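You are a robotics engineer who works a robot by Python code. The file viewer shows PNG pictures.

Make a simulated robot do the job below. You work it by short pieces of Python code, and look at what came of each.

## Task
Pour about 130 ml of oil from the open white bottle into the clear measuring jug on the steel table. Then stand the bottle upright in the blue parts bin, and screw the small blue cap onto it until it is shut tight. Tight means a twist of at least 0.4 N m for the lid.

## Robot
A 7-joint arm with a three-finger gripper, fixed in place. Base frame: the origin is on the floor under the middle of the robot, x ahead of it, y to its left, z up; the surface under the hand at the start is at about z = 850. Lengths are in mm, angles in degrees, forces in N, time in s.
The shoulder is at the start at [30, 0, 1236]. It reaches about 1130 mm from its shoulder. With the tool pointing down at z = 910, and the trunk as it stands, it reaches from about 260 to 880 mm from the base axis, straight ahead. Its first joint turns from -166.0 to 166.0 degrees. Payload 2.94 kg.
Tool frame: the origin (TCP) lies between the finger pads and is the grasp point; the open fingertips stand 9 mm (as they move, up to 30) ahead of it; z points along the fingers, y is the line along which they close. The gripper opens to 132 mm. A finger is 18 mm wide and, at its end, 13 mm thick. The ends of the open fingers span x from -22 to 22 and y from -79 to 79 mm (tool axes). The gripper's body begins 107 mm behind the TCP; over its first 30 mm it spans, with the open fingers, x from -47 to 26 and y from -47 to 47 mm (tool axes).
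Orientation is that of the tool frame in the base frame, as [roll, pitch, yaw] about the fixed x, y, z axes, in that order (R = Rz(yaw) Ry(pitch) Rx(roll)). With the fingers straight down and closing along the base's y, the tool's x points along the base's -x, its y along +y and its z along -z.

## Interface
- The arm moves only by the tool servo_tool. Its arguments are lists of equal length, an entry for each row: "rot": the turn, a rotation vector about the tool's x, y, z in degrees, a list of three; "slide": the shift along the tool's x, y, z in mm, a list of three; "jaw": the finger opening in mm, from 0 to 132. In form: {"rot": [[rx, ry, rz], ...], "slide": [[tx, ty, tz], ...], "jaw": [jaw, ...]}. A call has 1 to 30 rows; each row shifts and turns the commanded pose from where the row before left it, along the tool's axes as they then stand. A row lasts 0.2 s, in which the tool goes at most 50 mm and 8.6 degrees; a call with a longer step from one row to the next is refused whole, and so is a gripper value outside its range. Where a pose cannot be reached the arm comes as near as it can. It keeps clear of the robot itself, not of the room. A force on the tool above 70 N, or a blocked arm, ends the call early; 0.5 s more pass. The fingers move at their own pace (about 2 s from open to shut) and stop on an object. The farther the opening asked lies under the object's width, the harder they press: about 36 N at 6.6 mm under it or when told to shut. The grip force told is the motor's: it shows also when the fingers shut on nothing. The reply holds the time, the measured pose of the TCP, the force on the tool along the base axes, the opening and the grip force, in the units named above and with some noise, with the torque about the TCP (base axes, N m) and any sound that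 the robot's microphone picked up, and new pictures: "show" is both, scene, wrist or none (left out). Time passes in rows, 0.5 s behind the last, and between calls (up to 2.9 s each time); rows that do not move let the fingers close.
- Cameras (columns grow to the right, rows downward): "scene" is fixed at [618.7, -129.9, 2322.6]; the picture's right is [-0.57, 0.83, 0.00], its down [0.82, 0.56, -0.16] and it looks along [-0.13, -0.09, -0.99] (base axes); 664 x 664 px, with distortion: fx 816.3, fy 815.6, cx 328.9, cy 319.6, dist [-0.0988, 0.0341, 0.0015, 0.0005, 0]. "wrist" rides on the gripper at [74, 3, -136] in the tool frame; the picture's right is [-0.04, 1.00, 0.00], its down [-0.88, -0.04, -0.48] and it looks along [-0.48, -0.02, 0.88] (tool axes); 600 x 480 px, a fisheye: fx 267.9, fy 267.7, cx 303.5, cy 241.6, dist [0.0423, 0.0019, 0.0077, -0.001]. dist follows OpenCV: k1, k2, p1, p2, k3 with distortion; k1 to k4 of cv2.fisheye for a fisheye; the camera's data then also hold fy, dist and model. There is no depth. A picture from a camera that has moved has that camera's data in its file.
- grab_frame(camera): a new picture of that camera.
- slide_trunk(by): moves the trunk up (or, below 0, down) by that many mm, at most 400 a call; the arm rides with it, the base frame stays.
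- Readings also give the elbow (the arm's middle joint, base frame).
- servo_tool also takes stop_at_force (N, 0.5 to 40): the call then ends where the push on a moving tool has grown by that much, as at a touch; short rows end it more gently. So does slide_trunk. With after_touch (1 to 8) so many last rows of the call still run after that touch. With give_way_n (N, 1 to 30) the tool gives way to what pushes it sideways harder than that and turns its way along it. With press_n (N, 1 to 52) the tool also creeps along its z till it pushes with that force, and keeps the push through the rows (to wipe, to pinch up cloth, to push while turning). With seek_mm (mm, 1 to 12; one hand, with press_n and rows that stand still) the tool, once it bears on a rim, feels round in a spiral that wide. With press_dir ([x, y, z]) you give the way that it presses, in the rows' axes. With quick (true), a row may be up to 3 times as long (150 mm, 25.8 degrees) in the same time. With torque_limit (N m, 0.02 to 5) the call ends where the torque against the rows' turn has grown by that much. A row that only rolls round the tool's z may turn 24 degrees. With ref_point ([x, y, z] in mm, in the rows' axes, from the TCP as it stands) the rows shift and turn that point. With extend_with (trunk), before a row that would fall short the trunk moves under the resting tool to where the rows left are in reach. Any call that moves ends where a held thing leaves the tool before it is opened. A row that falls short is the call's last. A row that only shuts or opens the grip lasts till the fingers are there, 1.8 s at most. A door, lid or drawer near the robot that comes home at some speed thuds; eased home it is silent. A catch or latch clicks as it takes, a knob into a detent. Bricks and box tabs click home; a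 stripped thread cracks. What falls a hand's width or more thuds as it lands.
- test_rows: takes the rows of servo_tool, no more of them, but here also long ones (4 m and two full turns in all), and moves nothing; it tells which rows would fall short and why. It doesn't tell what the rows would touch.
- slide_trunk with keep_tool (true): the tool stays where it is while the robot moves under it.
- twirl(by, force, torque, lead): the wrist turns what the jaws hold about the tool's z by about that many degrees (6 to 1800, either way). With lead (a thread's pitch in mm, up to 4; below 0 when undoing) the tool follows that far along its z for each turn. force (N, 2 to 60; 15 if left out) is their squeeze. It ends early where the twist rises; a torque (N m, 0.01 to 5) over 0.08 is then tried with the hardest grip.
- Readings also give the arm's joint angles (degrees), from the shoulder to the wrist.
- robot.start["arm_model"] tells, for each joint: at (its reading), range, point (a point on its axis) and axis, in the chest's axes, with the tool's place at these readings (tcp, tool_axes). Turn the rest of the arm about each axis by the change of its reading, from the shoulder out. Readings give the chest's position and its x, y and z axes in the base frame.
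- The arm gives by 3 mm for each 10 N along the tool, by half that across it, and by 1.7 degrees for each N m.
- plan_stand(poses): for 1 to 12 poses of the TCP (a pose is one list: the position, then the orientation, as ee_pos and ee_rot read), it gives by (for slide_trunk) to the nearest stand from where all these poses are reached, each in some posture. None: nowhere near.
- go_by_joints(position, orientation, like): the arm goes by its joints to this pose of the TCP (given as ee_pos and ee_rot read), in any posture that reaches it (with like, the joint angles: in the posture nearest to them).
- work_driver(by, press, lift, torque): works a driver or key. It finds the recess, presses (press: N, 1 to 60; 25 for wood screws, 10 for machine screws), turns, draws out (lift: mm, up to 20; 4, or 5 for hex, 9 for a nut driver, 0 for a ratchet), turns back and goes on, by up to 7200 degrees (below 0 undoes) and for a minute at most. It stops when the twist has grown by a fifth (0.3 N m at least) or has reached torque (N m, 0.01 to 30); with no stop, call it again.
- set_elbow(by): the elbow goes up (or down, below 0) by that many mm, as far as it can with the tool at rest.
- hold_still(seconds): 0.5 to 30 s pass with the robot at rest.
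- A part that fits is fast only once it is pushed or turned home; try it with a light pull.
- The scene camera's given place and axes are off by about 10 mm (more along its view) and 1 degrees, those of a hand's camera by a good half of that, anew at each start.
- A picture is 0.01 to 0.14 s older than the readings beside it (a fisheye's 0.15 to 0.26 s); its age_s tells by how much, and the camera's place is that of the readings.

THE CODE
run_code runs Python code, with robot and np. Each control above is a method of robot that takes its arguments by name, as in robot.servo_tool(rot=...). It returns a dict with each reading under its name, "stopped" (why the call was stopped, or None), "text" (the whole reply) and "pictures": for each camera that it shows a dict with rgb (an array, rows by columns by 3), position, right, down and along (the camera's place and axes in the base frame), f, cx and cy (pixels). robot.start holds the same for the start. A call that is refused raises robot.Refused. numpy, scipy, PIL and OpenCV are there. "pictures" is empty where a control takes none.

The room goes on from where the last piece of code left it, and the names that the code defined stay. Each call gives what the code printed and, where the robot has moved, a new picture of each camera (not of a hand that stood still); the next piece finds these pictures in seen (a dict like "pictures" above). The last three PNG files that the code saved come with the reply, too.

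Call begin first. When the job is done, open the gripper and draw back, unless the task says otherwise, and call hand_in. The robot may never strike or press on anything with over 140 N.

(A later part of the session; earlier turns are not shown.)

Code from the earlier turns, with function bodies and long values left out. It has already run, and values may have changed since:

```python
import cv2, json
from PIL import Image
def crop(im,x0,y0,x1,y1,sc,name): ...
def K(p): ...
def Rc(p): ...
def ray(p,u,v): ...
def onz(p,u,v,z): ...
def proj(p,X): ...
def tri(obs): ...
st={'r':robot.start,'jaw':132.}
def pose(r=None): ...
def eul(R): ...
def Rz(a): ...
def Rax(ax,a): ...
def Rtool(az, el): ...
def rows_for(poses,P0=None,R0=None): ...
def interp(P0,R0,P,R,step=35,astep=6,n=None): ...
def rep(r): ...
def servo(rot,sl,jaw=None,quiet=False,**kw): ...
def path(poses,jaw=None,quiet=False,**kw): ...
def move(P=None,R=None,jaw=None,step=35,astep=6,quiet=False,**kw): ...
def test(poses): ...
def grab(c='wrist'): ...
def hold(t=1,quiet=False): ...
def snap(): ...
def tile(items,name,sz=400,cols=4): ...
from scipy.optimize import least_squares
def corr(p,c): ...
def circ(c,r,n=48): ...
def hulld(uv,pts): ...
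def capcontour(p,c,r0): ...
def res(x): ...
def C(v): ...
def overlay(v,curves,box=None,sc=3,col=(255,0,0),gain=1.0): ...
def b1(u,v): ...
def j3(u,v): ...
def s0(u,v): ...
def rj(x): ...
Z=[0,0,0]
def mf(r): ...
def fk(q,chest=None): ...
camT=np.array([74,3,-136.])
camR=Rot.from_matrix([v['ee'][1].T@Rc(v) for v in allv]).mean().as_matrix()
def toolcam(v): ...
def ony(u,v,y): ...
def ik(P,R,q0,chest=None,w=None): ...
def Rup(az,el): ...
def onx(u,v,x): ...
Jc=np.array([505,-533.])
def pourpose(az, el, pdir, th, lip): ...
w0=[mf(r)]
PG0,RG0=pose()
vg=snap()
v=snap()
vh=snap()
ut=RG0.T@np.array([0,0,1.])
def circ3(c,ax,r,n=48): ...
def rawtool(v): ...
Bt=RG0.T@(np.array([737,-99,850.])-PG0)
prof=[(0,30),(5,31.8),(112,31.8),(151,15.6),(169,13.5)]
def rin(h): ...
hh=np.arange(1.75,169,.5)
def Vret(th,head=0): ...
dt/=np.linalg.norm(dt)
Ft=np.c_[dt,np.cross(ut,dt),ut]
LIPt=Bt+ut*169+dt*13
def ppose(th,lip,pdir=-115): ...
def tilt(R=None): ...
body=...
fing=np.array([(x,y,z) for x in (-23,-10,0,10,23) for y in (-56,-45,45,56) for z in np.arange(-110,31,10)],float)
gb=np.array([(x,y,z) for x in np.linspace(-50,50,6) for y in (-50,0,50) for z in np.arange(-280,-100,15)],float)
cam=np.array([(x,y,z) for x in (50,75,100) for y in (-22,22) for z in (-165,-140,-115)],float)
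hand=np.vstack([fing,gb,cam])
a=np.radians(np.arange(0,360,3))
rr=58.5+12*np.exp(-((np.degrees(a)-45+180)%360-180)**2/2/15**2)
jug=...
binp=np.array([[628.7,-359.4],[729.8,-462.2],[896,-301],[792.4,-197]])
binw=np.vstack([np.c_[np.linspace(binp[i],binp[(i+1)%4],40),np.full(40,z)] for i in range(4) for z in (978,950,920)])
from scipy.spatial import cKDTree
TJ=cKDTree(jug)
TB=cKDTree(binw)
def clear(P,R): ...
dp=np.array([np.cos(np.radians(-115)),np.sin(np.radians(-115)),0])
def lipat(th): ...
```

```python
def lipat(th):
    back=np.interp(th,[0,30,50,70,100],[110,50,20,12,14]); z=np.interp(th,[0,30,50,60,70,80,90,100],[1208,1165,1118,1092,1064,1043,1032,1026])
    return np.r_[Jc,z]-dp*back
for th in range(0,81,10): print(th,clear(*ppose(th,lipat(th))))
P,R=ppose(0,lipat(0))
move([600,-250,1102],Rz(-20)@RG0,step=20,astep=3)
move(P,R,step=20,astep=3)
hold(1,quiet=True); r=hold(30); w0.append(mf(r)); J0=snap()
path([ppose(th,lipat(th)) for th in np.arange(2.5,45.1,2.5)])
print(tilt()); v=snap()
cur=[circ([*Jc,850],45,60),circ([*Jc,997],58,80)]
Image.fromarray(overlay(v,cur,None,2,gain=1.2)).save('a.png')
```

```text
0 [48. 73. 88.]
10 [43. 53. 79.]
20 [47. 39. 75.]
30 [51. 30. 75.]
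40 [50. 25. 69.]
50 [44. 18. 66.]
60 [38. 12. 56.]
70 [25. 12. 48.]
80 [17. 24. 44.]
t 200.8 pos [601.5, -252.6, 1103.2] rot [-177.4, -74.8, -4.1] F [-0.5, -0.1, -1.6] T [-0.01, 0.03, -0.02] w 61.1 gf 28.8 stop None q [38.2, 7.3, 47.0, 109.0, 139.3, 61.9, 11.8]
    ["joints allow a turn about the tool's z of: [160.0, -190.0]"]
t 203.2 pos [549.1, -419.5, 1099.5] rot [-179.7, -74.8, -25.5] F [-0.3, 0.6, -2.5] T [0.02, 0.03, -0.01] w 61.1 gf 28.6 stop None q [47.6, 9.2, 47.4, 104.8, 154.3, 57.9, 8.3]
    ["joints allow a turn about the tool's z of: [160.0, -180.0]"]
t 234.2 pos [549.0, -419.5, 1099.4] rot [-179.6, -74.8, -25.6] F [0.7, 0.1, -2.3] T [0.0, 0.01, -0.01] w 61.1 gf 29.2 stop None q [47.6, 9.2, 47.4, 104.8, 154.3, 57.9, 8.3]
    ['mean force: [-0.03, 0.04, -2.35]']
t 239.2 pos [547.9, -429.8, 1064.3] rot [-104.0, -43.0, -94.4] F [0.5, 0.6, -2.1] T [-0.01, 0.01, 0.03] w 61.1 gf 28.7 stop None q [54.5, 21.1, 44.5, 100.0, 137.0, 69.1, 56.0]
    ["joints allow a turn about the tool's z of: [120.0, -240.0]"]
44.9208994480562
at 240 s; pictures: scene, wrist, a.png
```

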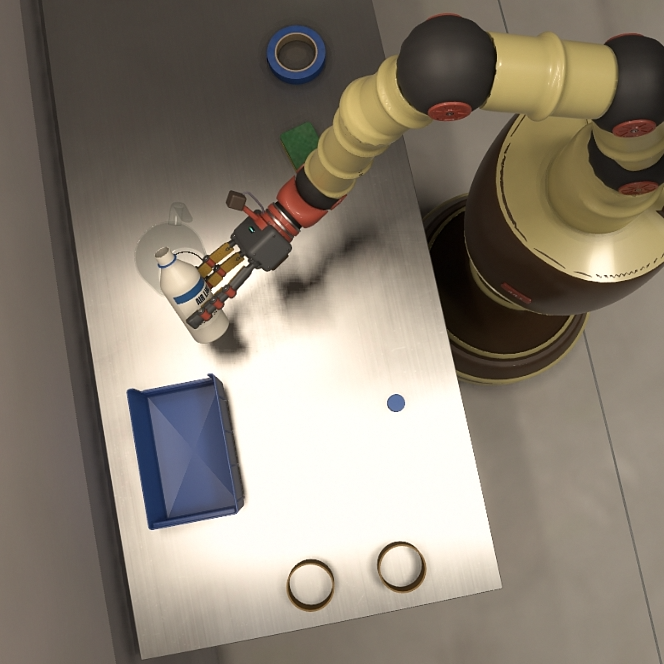

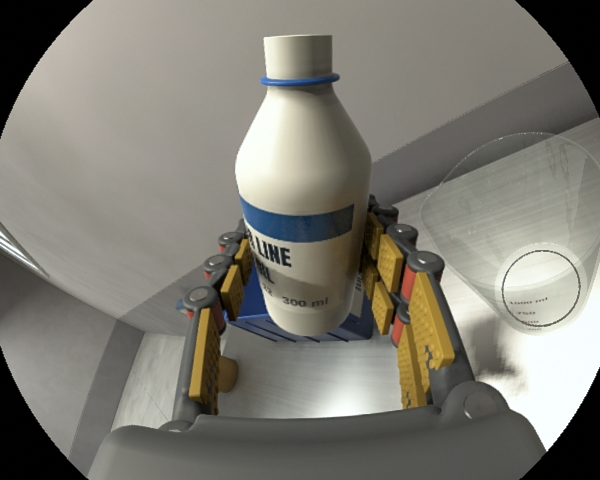

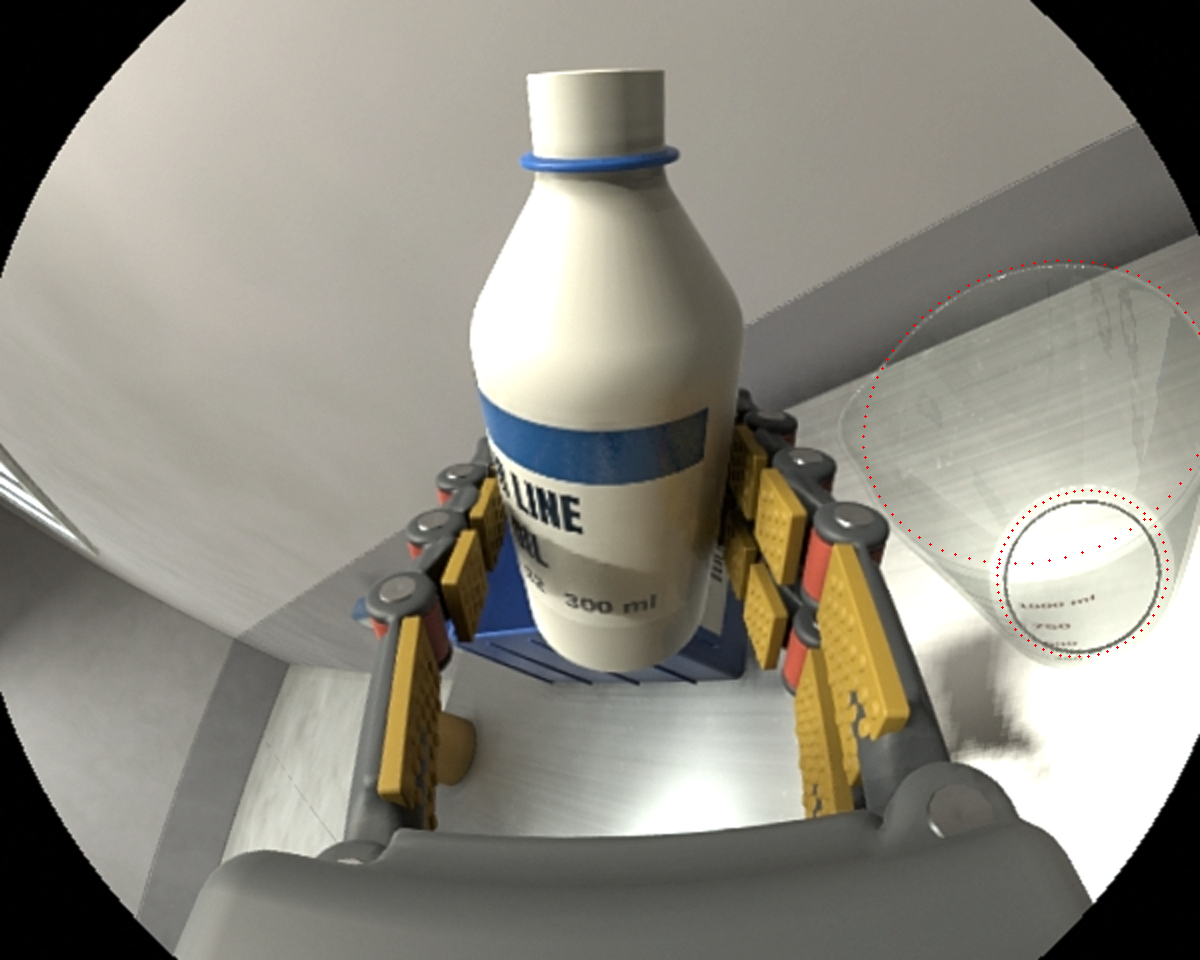

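```python
def lipat(th):
    back=np.interp(th,[0,30,50,70,80,100],[110,50,20,12,5,5]); z=np.interp(th,[0,30,50,60,70,80,90,100],[1208,1165,1118,1094,1066,1046,1035,1028])
    return np.r_[Jc,z]-dp*back
print([clear(*ppose(th,lipat(th))) for th in (60,65,70,75,80,85,90,95)])
def yellow(v):
    im=v['rgb'][5:190,338:560].astype(int); return int(((im[...,0]-im[...,2]>38)).sum())
def totilt(th,rate=1.0):
    t0=tilt(); n=max(1,int(np.ceil(abs(th-t0)/rate)))
    return path([ppose(t,lipat(t)) for t in np.linspace(t0,th,n+1)[1:]],quiet=True)
log=[]
for th in [52,58,62,65,68,70,72,74,76]:
    r=totilt(th,1.0); r=hold(1.5,quiet=True); v=grab(); log.append(v)
    P,R=pose(); print(th,round(tilt(),1),(P+R@LIPt).round(0),mf(r),r['gripper_force'],yellow(v),r['stopped'])
    if yellow(v)>15 or mf(r)[2]>-1.9: break
```

```text
[array([40., 14., 57.]), array([34., 10., 53.]), array([27., 12., 49.]), array([23., 15., 50.]), array([18., 17., 52.]), array([18., 21., 55.]), array([18., 25., 60.]), array([20., 28., 68.])]
52 51.6 [ 512. -513. 1114.] [ 0.29  0.04 -2.28] 28.2 0 None
58 58.2 [ 515. -518. 1099.] [ 0.06  0.1  -2.4 ] 28.9 0 None
62 62.0 [ 510. -520. 1089.] [-0.08  0.18 -2.54] 28.7 0 None
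65 65.0 [ 512. -520. 1080.] [ 0.2  -0.04 -2.39] 28.4 0 None
68 68.1 [ 508. -521. 1073.] [ 0.1   0.04 -2.5 ] 28.6 0 None
70 70.1 [ 511. -523. 1066.] [-0.09  0.09 -2.51] 28.4 0 None
72 71.6 [ 510. -523. 1062.] [-0.06  0.2  -2.43] 28.7 0 None
74 74.2 [ 508. -522. 1058.] [ 0.1  -0.25 -2.22] 29.0 0 None
76 76.0 [ 508. -528. 1054.] [ 0.05  0.05 -2.16] 28.4 0 None
at 263 s; pictures: scene, wrist
```

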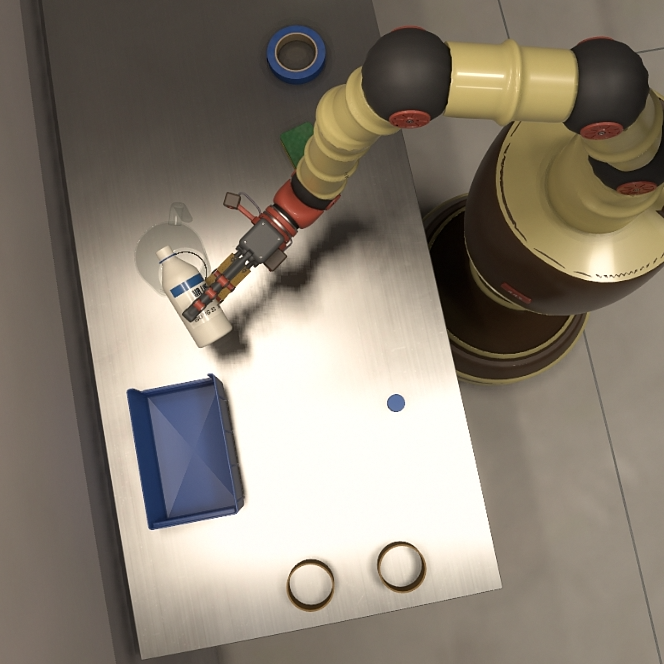

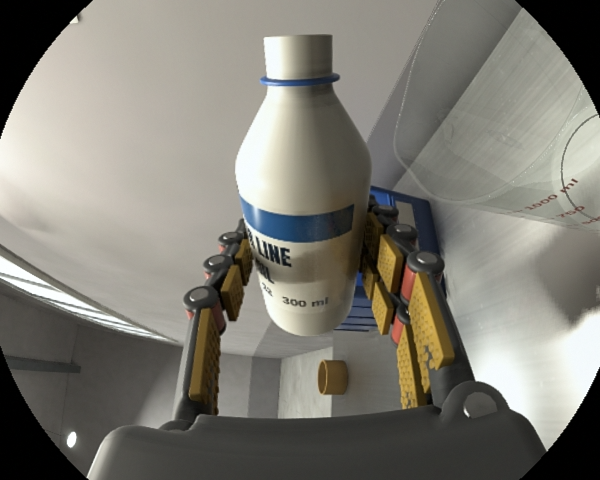

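```python
for th in [77.5,79,80.5,82,83.5,85]:
    r=totilt(th,0.5); va=grab(); r=hold(3,quiet=True); v=grab(); log+= [va,v]
    P,R=pose(); print(th,round(tilt(),1),(P+R@LIPt).round(0),mf(r),r['gripper_force'],yellow(va),yellow(v),r['stopped'])
    if max(yellow(va),yellow(v))>15 or mf(r)[2]>-2.05: break
Image.fromarray(np.hstack([cv2.resize(x['rgb'][0:240,250:600],None,fx=2,fy=2) for x in (va,v)])).save('a.png')
```

```text
77.5 77.5 [ 507. -527. 1051.] [ 0.   -0.1  -2.32] 28.6 0 0 None
79 79.0 [ 507. -528. 1047.] [-0.22  0.   -2.39] 35.6 0 2 None
80.5 80.5 [ 509. -527. 1046.] [-0.06  0.03 -2.18] 35.3 1 0 None
82 82.3 [ 508. -528. 1043.] [ 0.06 -0.06 -2.35] 35.1 1 0 None
83.5 83.4 [ 505. -530. 1043.] [-0.14  0.04 -2.26] 35.9 120 21 None
at 285 s; pictures: scene, wrist, a.png
```

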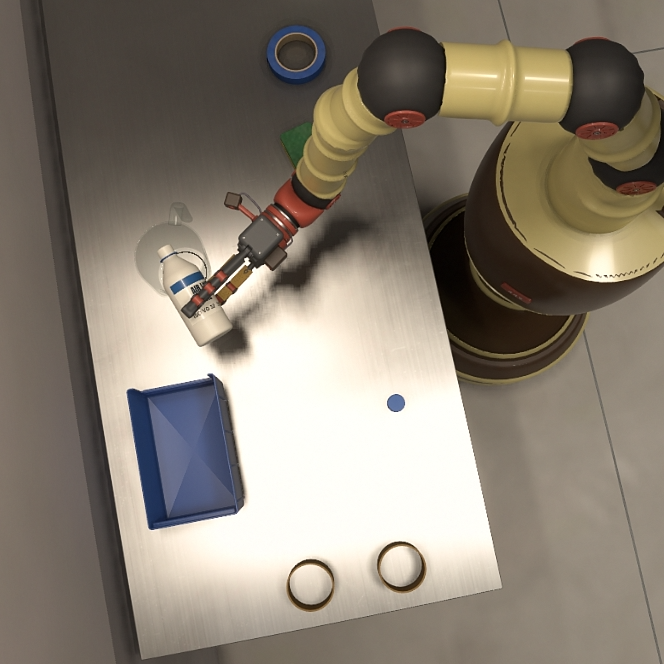

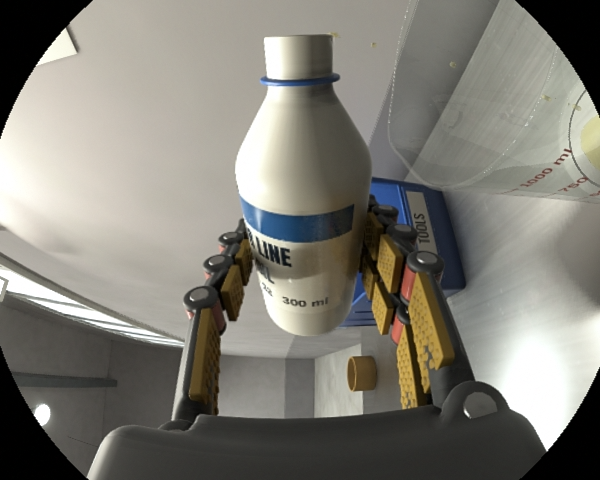

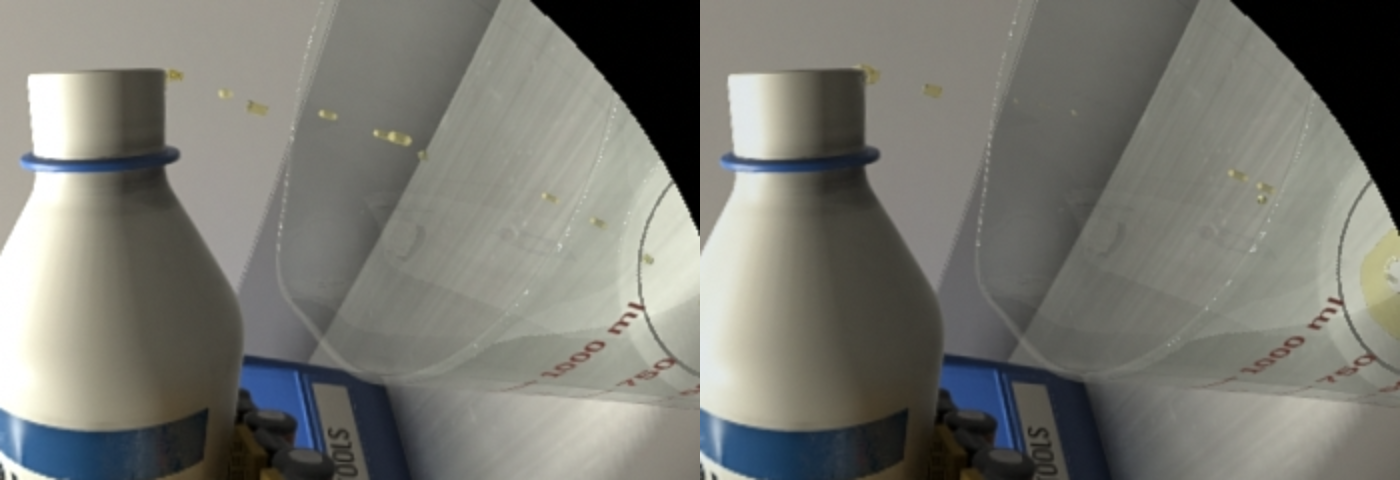

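```python
W_0=-np.mean([w[2] for w in w0]); print(W_0)
def step(th,rate=0.4,wait=6,meas=20):
    r=totilt(th,rate); va=grab(); r=hold(wait,quiet=True); vb=grab(); print('during',mf(r)); r=hold(meas,quiet=True); v=grab()
    P,R=pose(); d=W_0+mf(r)[2]
    print(th,round(tilt(),1),(P+R@LIPt).round(0),mf(r),r['gripper_force'],yellow(va),yellow(vb),yellow(v),'poured N %.3f  ml(0.9) %.0f'%(d,d/9.81/.9*1000))
    Image.fromarray(np.hstack([cv2.resize(x['rgb'][0:240,250:600],None,fx=1.5,fy=1.5) for x in (va,vb,v)])).save('a.png')
step(87.5)
```

```text
2.3433333333333333
during [-0.01 -0.02 -1.97]
87.5 87.0 [ 508. -529. 1038.] [-0.05 -0.05 -1.87] 35.4 510 80 118 poured N 0.473  ml(0.9) 54
at 317 s; pictures: scene, wrist, a.png
```

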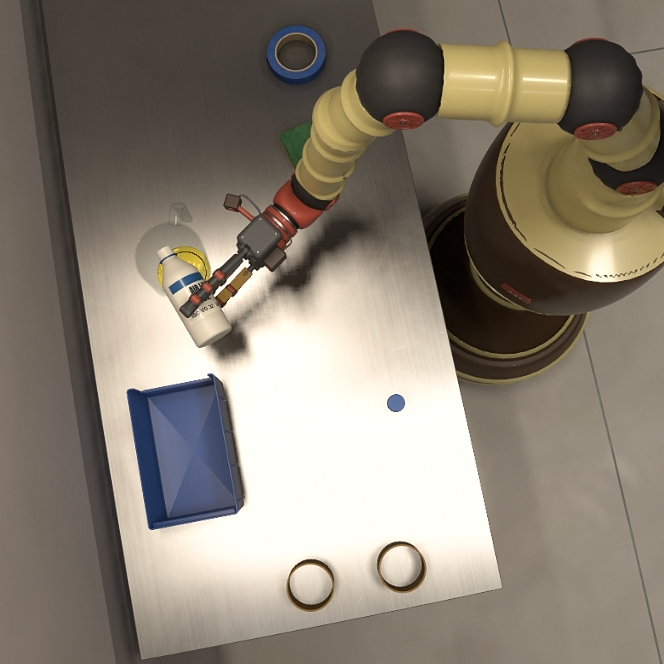

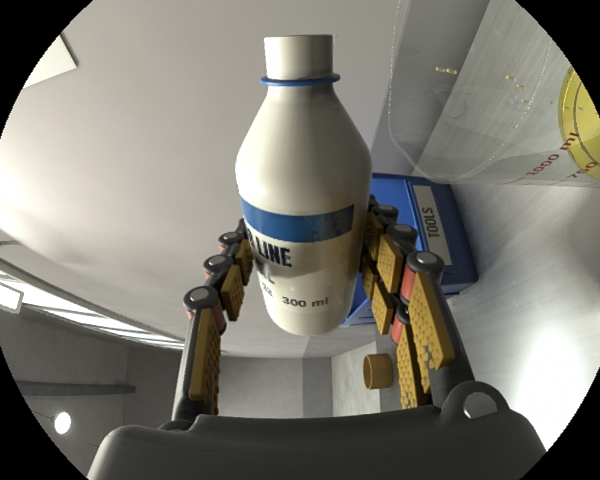

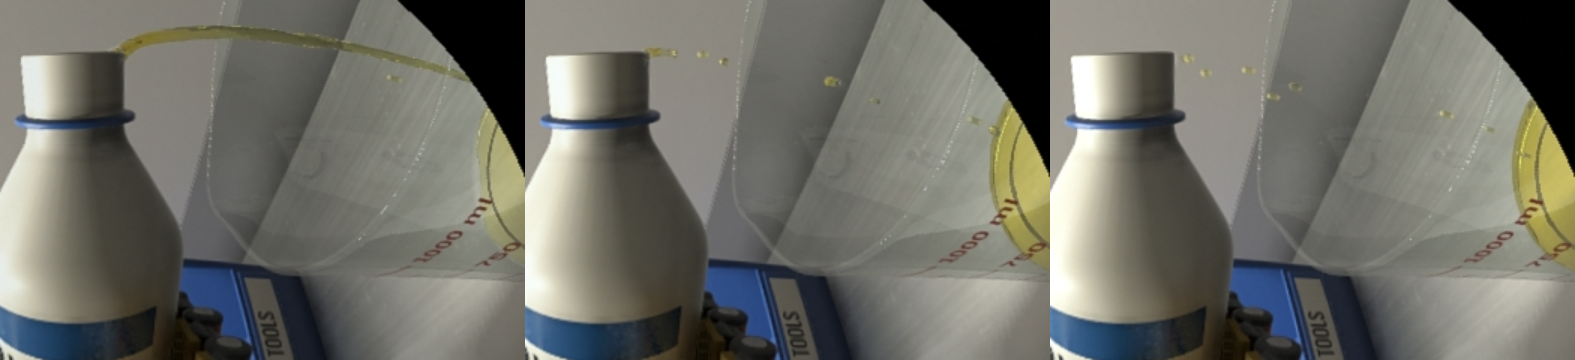

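```python
def dose(th,wait=6,back=6,meas=30,rate=0.4):
    r=totilt(th,rate); va=grab(); r=hold(wait,quiet=True); vb=grab(); t=tilt(); print('during',mf(r),'tilt',round(t,2))
    totilt(t-back,1.0); hold(1,quiet=True); r=hold(meas,quiet=True); v=grab()
    P,R=pose(); d=W_0+mf(r)[2]
    print(round(tilt(),1),(P+R@LIPt).round(0),mf(r),r['gripper_force'],yellow(va),yellow(vb),yellow(v),'poured N %.3f  ml(0.9) %.0f'%(d,d/9.81/.9*1000))
    Image.fromarray(np.hstack([cv2.resize(x['rgb'][0:240,250:600],None,fx=1.4,fy=1.4) for x in (va,vb,v)])).save('a.png')
dose(90.5)
```

```text
during [-0.18 -0.06 -1.63] tilt 90.8
84.8 [ 508. -527. 1042.] [-0.02  0.05 -1.51] 35.5 639 391 130 poured N 0.833  ml(0.9) 94
at 360 s; pictures: scene, wrist, a.png
```

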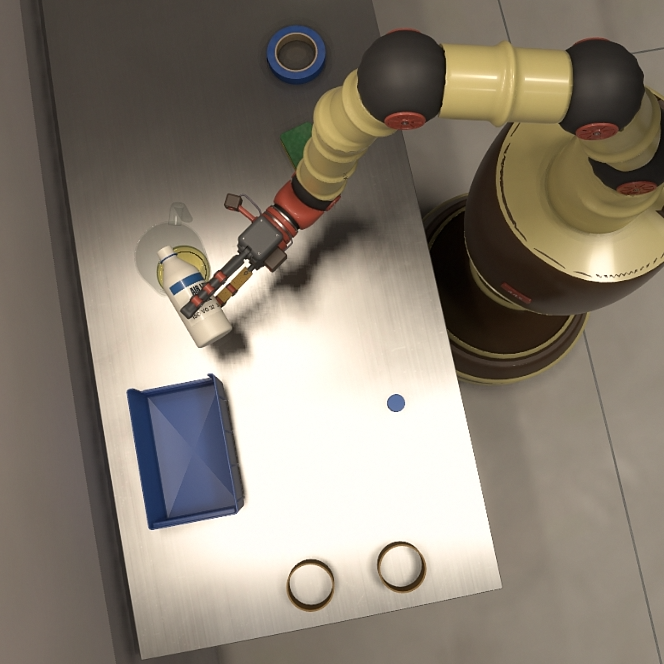

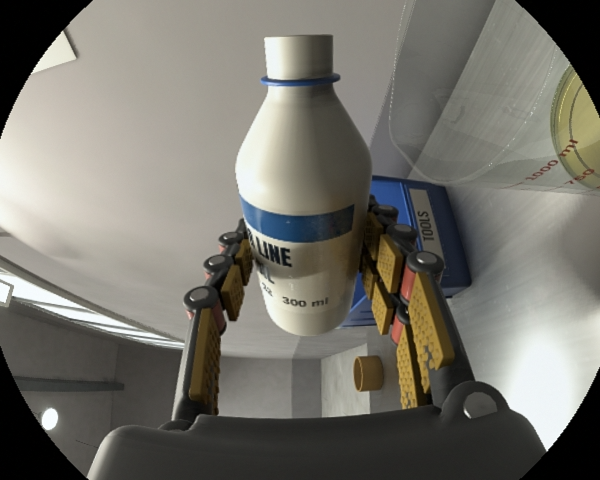

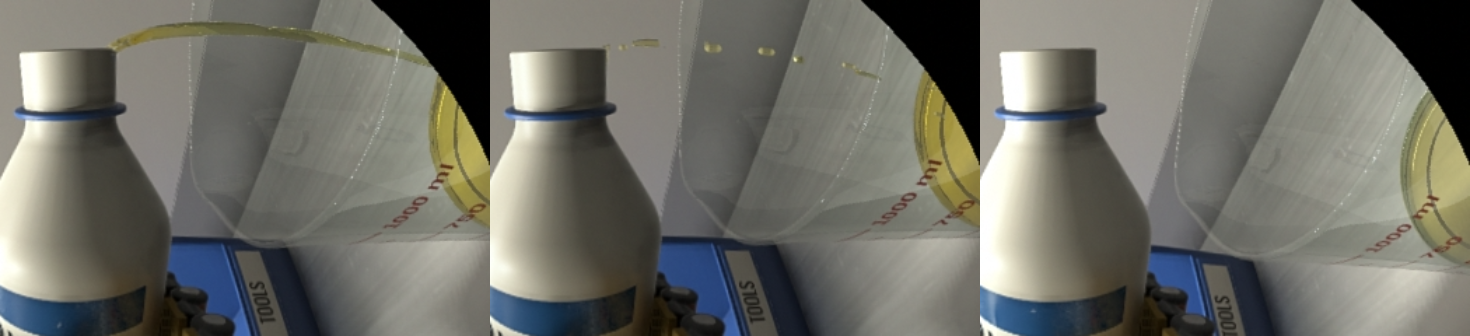

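```python
r=hold(30,quiet=True); print(mf(r))
totilt(89.5,0.8)
dose(93.2)
r=hold(30,quiet=True); print(mf(r))
```

```text
[-0.01  0.   -1.47]
during [ 0.01  0.   -1.31] tilt 93.27
87.3 [ 505. -529. 1039.] [ 0.03  0.03 -1.2 ] 34.5 370 233 310 poured N 1.143  ml(0.9) 129
[-0.06 -0.06 -1.19]
at 464 s; pictures: scene, wrist, a.png
```

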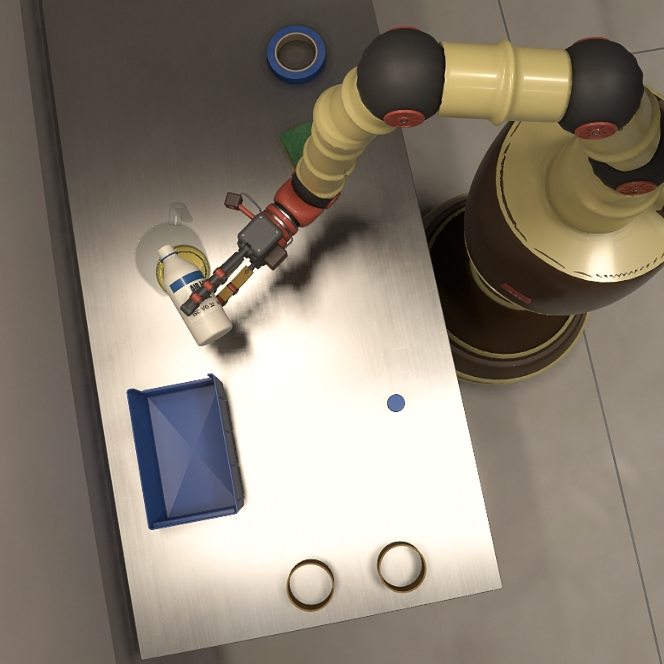

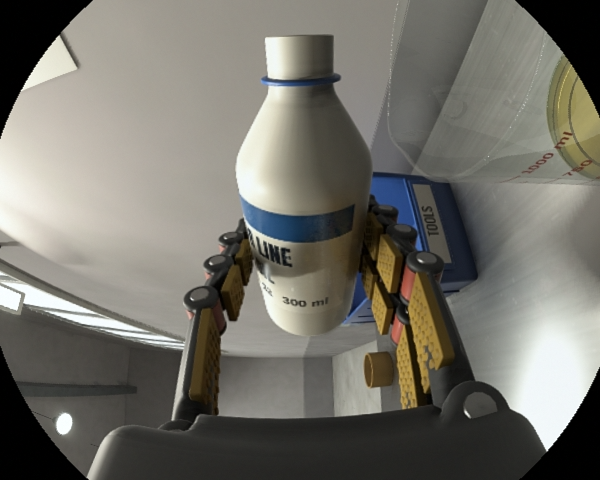

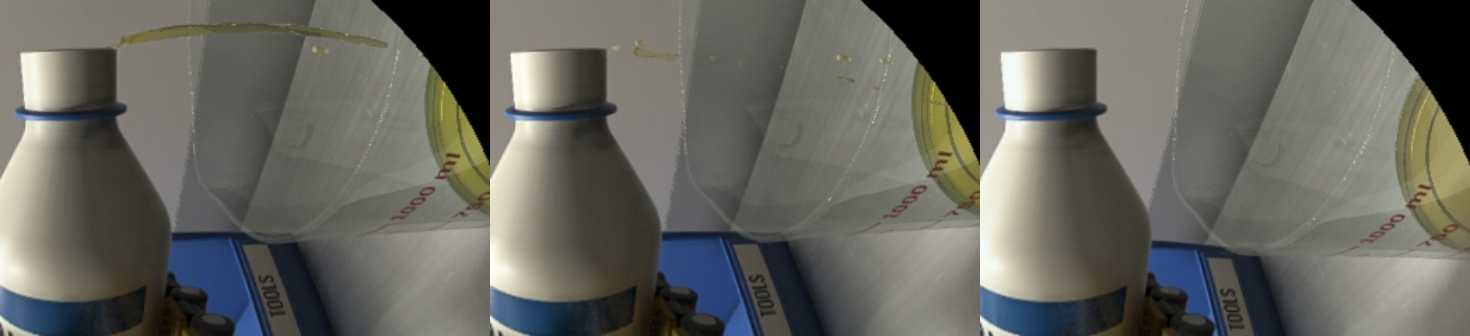

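```python
totilt(70,1.5); hold(2,quiet=True)
totilt(0,2.5); rep(st['r'])
hold(1,quiet=True); r=hold(30); print(W_0+mf(r)[2])
v=snap()
```

```text
t 474.2 pos [552.0, -418.8, 1100.8] rot [-179.0, -75.1, -25.7] F [0.6, 0.8, -1.1] T [-0.01, -0.01, 0.04] w 61.1 gf 34.9 stop None q [47.4, 9.1, 47.9, 104.1, 153.9, 58.0, 8.7]
    ["joints allow a turn about the tool's z of: [160.0, -180.0]"]
t 505.2 pos [552.2, -418.9, 1101.0] rot [-178.5, -74.9, -26.1] F [-0.4, -0.5, -1.1] T [0.03, 0.02, 0.0] w 61.1 gf 35.0 stop None q [47.4, 9.1, 47.8, 104.1, 153.8, 57.9, 8.9]
    ['mean force: [-0.03, 0.01, -1.22]']
1.1233333333333333
at 506 s; pictures: scene, wrist
```

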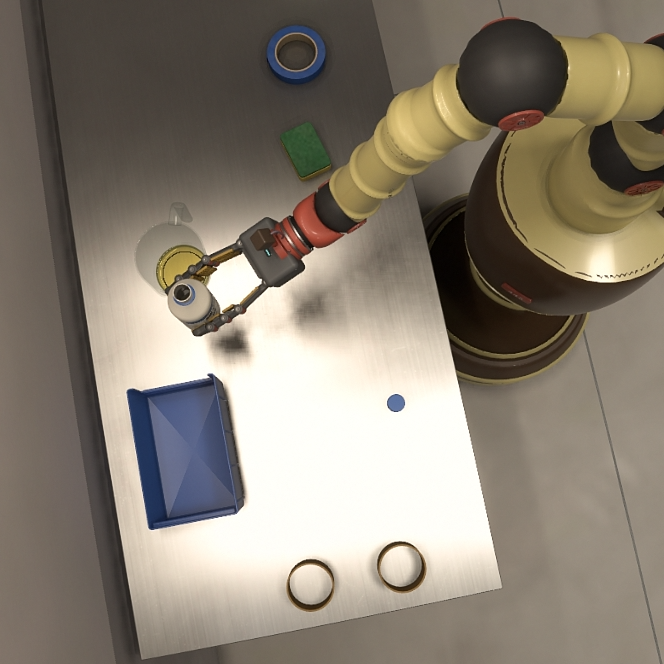

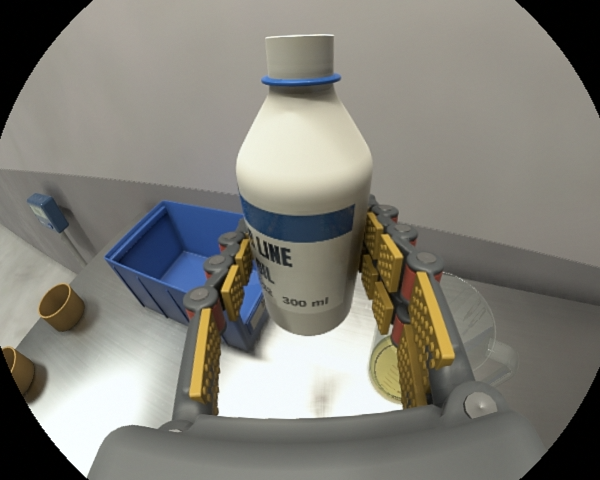

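```python
RP=Rz(-6)@RG0; PP=np.array([645,-150,912.4])
move([590,-260,1100],Rz(-20)@RG0,step=22,astep=3,quiet=True)
move(PP+[0,0,150],RP,step=22,astep=3,quiet=True)
move(PP+[0,0,14],RP,step=18)
print(tilt())
r=move(PP+[0,0,-5],RP,step=1.5,stop_at_force=2.5)
r=hold(1); print(tilt())
```

```text
t 511.6 pos [646.1, -148.2, 926.5] rot [179.5, -74.7, 12.6] F [-0.6, 0.3, -1.0] T [0.0, 0.01, 0.0] w 61.1 gf 34.5 stop None q [29.3, 29.9, 55.3, 90.4, 137.7, 71.7, 2.8]
    ["joints allow a turn about the tool's z of: [170.0, -180.0]"]
0.4647197145946305
t 514.7 pos [645.1, -149.4, 912.2] rot [-179.3, -75.1, 11.6] F [0.2, -0.1, -0.6] T [0.02, -0.02, -0.01] w 61.1 gf 34.2 stop stopped in row 13: the force on the tool changed by as much as was asked; the commanded pose now lies on the row's line, as far along as the tool got q [29.5, 32.2, 55.7, 88.6, 137.6, 72.7, 2.5]
    ["joints allow a turn about the tool's z of: [170.0, -180.0]", "stopped in row 13: the force on the tool changed by as much as was asked; the commanded pose now lies on the row's line, as far along as the tool got"]
t 515.7 pos [644.9, -149.4, 911.3] rot [-179.3, -75.1, 11.5] F [0.7, 1.1, -0.8] T [-0.02, 0.0, -0.02] w 61.1 gf 35.5 stop None q [29.6, 32.2, 55.7, 88.6, 137.4, 72.7, 2.6]
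    ['mean force: [0.17, 0.29, -0.75]']
0.225205376177169
at 516 s; pictures: scene, wrist
```

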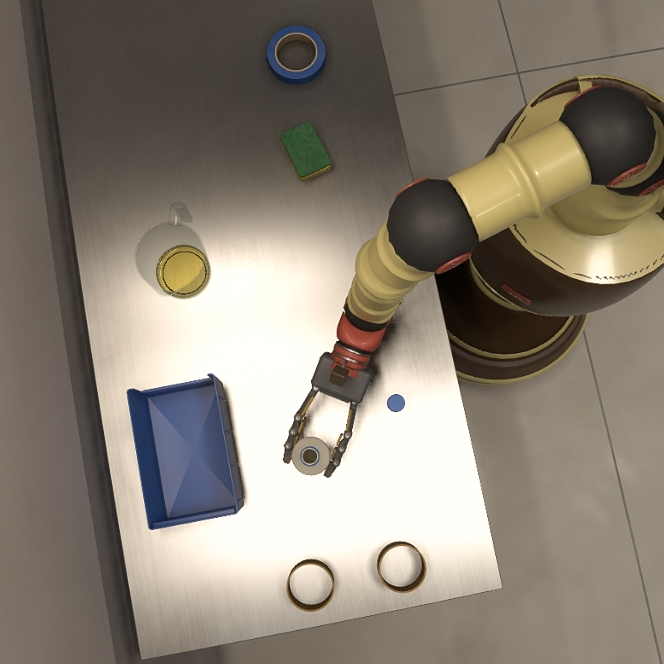

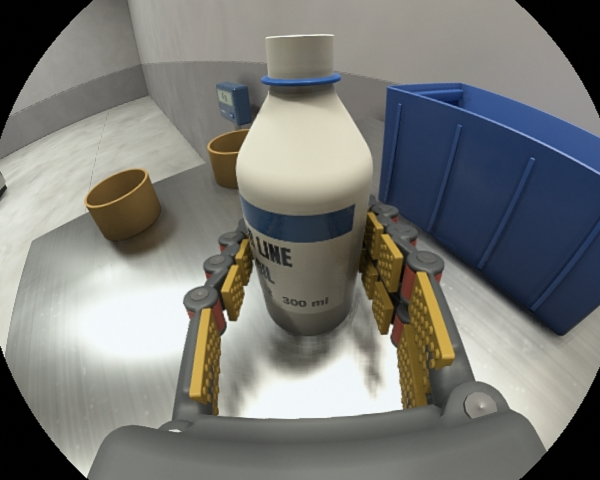

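```python
servo([Z]*6,[Z]*6,100)
P,R=pose(); B2=P+R@Bt; print(B2)
move(P-50*R[:,2],R,step=12,quiet=True)
move(P-70*R[:,2]+[0,0,160],R,step=25,quiet=True); vb1=snap()
RV=Rup(-28,15); PV=np.r_[Jc,895]-115*RV[:,2]; print(PV)
test([(np.array([480,-360,1080.]),Rup(-10,15)),(PV+[0,0,150],RV),(PV,RV)])
move([480,-360,1080.],Rup(-10,15),quiet=True)
move(PV+[0,0,150],RV,quiet=True)
move(PV,RV,step=20,stop_at_force=None) if False else move(PV,RV,step=20)
JV=snap()
crop(JV['rgb'],230,150,380,290,8,'a.png')
```

```text
t 517.9 pos [645.3, -149.5, 911.5] rot [-179.0, -75.0, 11.4] F [0.4, 0.7, 0.5] T [-0.03, -0.02, -0.04] w 100.7 gf 0.1 stop None q [29.6, 32.2, 55.6, 88.5, 137.4, 72.6, 2.7]
    ['mean force: [0.01, 0.04, 0.09]', "joints allow a turn about the tool's z of: [170.0, -180.0]"]
[ 650.1  -147.88  849.11]
[ 406.92 -480.85  924.76]
every row is in reach
t 526.9 pos [407.4, -480.2, 925.0] rot [-179.9, -75.1, -28.4] F [-0.5, 0.1, 0.3] T [-0.02, -0.01, -0.01] w 100.7 gf 0.0 stop None q [67.4, 27.8, 58.4, 92.1, 140.5, 74.0, 1.0]
    ["joints allow a turn about the tool's z of: [170.0, -180.0]"]
at 527 s; pictures: scene, wrist, a.png
```

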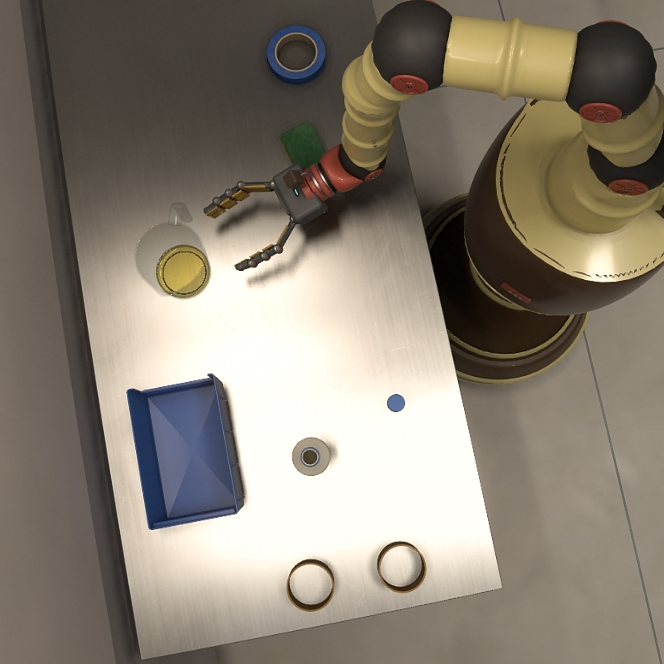

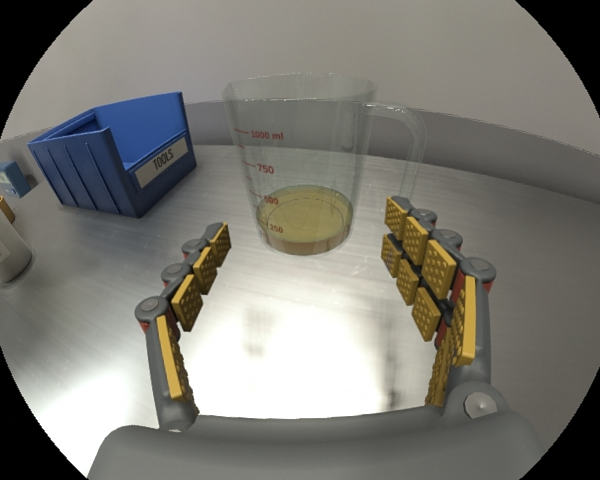

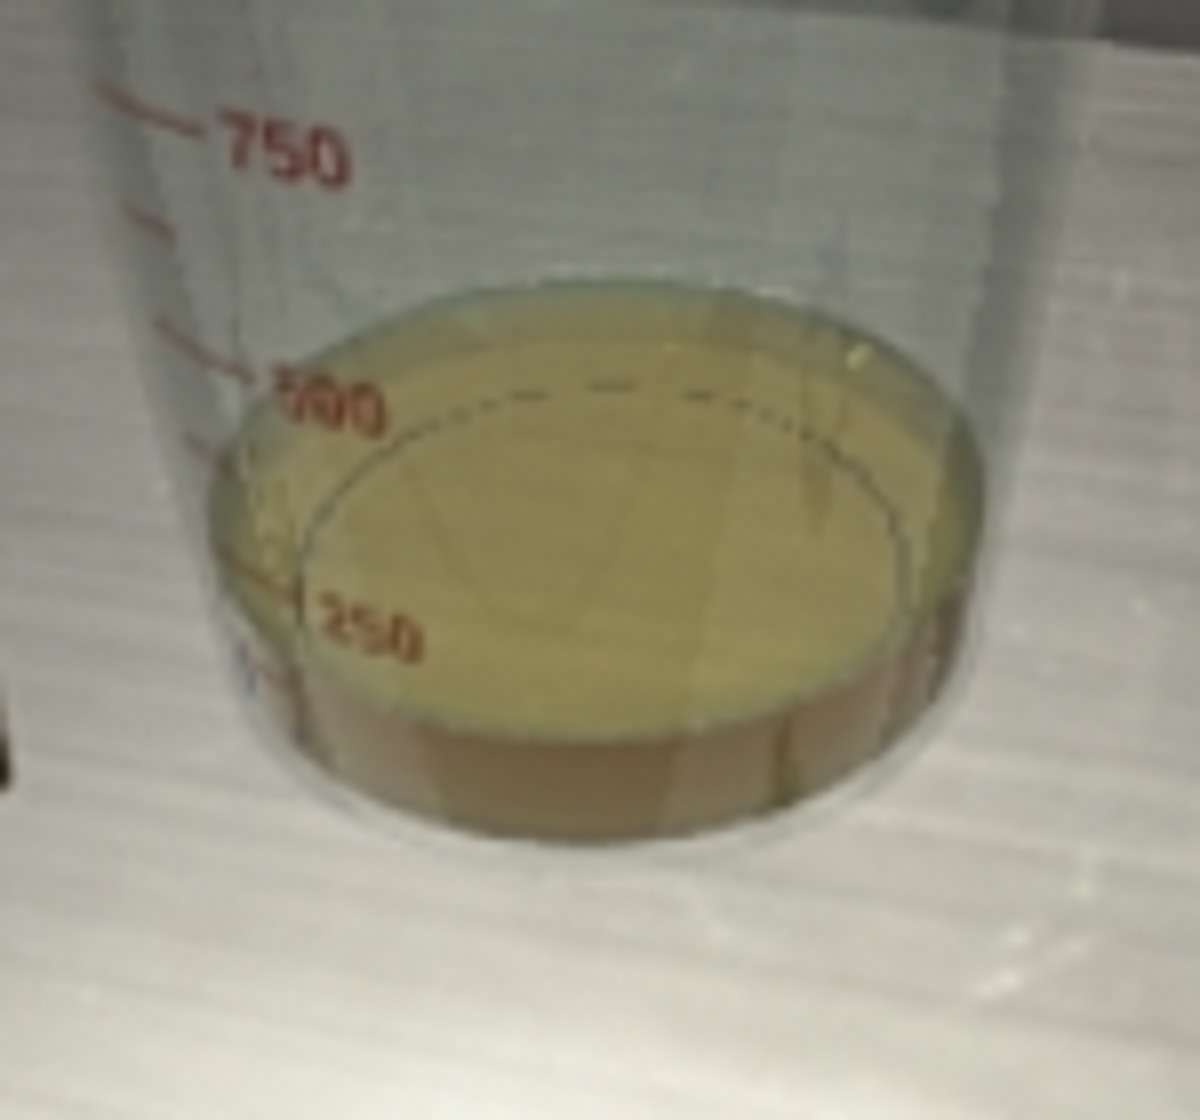

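```python
def jv(p): return np.array(p,float)/8-.5+[230,150]+1/16
sp=jv([(207,520),(600,275),(985,510),(600,742),(400,715),(800,703),(330,360),(880,345),(260,635),(940,605)])
so=least_squares(lambda x:hulld(proj(C(JV),circ(x[:3],x[3],120)),sp).tolist()+[(x[0]-505)/2,(x[1]+533)/2],[505,-533,872,47]); print(so.x,so.fun)
cx,cy,zs,rs=so.x
def oncone(uv):
    d=ray(C(JV),*uv); o=C(JV)['position']; t=np.arange(100,400,.05); X=o+t[:,None]*d
    f=np.hypot(X[:,0]-cx,X[:,1]-cy)-(rs+2+(X[:,2]-zs)*(58-rs-2)/(997-zs)); return X[np.argmax(f<0)]
for n,p in {750:(200,132),625:(172,235),500:(248,378),250:(298,603),125:(283,686)}.items(): print(n,oncone(jv(p)))
```

```text
[ 505.7  -531.7   869.71   49.5 ] [ 0.51  0.5   0.09 -0.   -0.04  0.03 -0.9   0.03  0.11 -0.41  0.35  0.65]
750 [ 485.02 -480.48  942.83]
625 [ 493.55 -478.59  928.37]
500 [ 485.88 -481.71  914.23]
250 [ 486.1  -483.29  883.86]
125 [ 492.79 -481.97  867.18]
at 527 s; pictures: none, as the robot has not moved
```

```python
move(PV+[-10,10,150],RV,step=25,quiet=True)
move([500,-380,1170],Rup(-15,15),quiet=True)
Pt=np.array([450,-380,1170.]); Rt=Rtool(-50,80); q0=np.array(st['r']['joint angles'])
q,e=ik(Pt,Rt,[42,10,25,95,0,45,5]); print(q,e)
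for t in np.linspace(0,1,6): print(fk(q0+(q-q0)*t)[0])
r=robot.go_by_joints(position=Pt.tolist(),orientation=eul(Rt).tolist(),like=q.tolist()); st['r']=r; rep(r)
RV2=Rtool(-68,45); PV2=np.r_[Jc+100*np.array([np.cos(np.radians(112)),np.sin(np.radians(112))]),915]
test([(PV2+[-10,25,120],RV2),(PV2,RV2)])
q=np.array(r['joint angles'])
for P_,R_ in interp(*pose(),PV2+[-10,25,120],RV2,n=4)+[(PV2,RV2)]:
    q,e=ik(P_,R_,q); print(q.round(0),round(e,1),clear(P_,R_)[1:])
```

```text
[41.36  4.59 23.54 97.07 -2.12 44.91 10.02] 0.0011927334777260916
[ 494.36 -377.54 1170.52]
[ 526.58 -299.6  1168.9 ]
[ 516.65 -252.11 1151.69]
[ 485.83 -252.62 1134.08]
[ 457.62 -300.84 1134.91]
[ 450. -380. 1170.]
t 535.7 pos [450.1, -380.5, 1170.0] rot [-179.9, 9.9, 129.9] F [-0.6, -0.3, -0.2] T [0.01, 0.02, 0.02] w 100.7 gf 0.0 stop None q [41.5, 3.7, 23.7, 97.6, -2.2, 45.0, 10.1]
every row is in reach
[ 40.   2.  29. 101. -11.  31.  23.] 0.0 [132. 179.]
[ 38.  -5.  42.  99. -31.  21.  48.] 0.0 [103. 156.]
[ 36. -19.  71.  84. -57.  20.  77.] 0.0 [ 76. 136.]
[ 34. -30.  95.  70. -78.  24. 102.] 0.0 [ 52. 125.]
[  36.   -8.   95.   60. -108.   23.  133.] 0.0 [ 23. 124.]
at 536 s; pictures: scene, wrist
```

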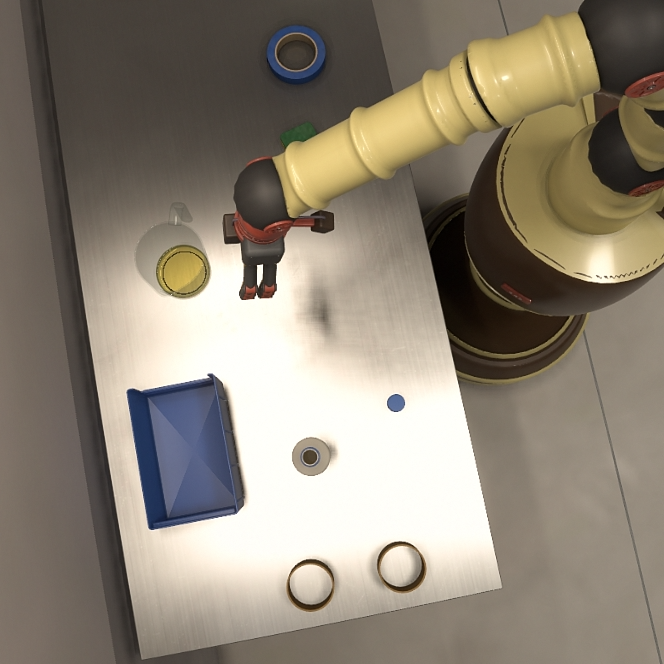

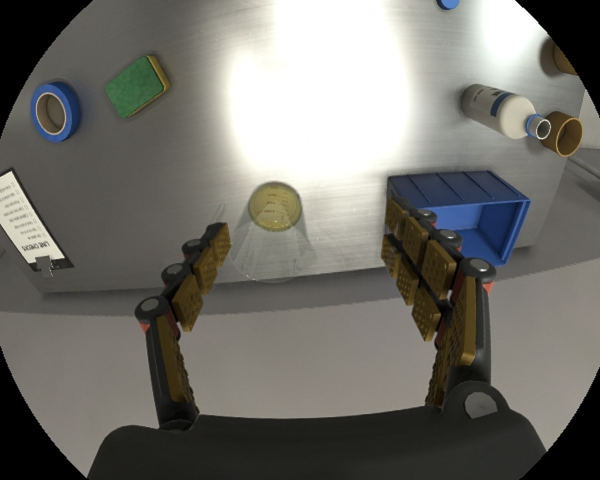

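```python
RV2=Rtool(-66,50)
move(PV2+[-10,25,120],RV2,astep=4)
move(PV2,RV2,step=15)
JV2=snap()
u=proj(C(JV2),[*Jc,870])[0].astype(int); print(u)
crop(JV2['rgb'],u[0]-70,u[1]-50,u[0]+70,u[1]+70,9,'a.png')
```

```text
t 538.6 pos [458.4, -416.3, 1034.8] rot [179.5, 39.9, 113.8] F [-0.2, -0.7, 0.0] T [0.02, 0.02, 0.04] w 100.7 gf 0.1 stop None q [36.3, -21.4, 80.7, 79.2, -74.5, 18.9, 97.3]
    ["joints allow a turn about the tool's z of: [90.0, -320.0]"]
t 540.9 pos [465.8, -439.9, 914.9] rot [-179.7, 40.1, 114.2] F [-0.7, 0.7, 0.1] T [-0.02, -0.04, -0.03] w 100.3 gf 0.0 stop None q [37.6, -4.9, 87.4, 66.2, -105.6, 18.8, 128.8]
    ["joints allow a turn about the tool's z of: [60.0, -340.0]"]
[303 239]
at 541 s; pictures: scene, wrist, a.png
```

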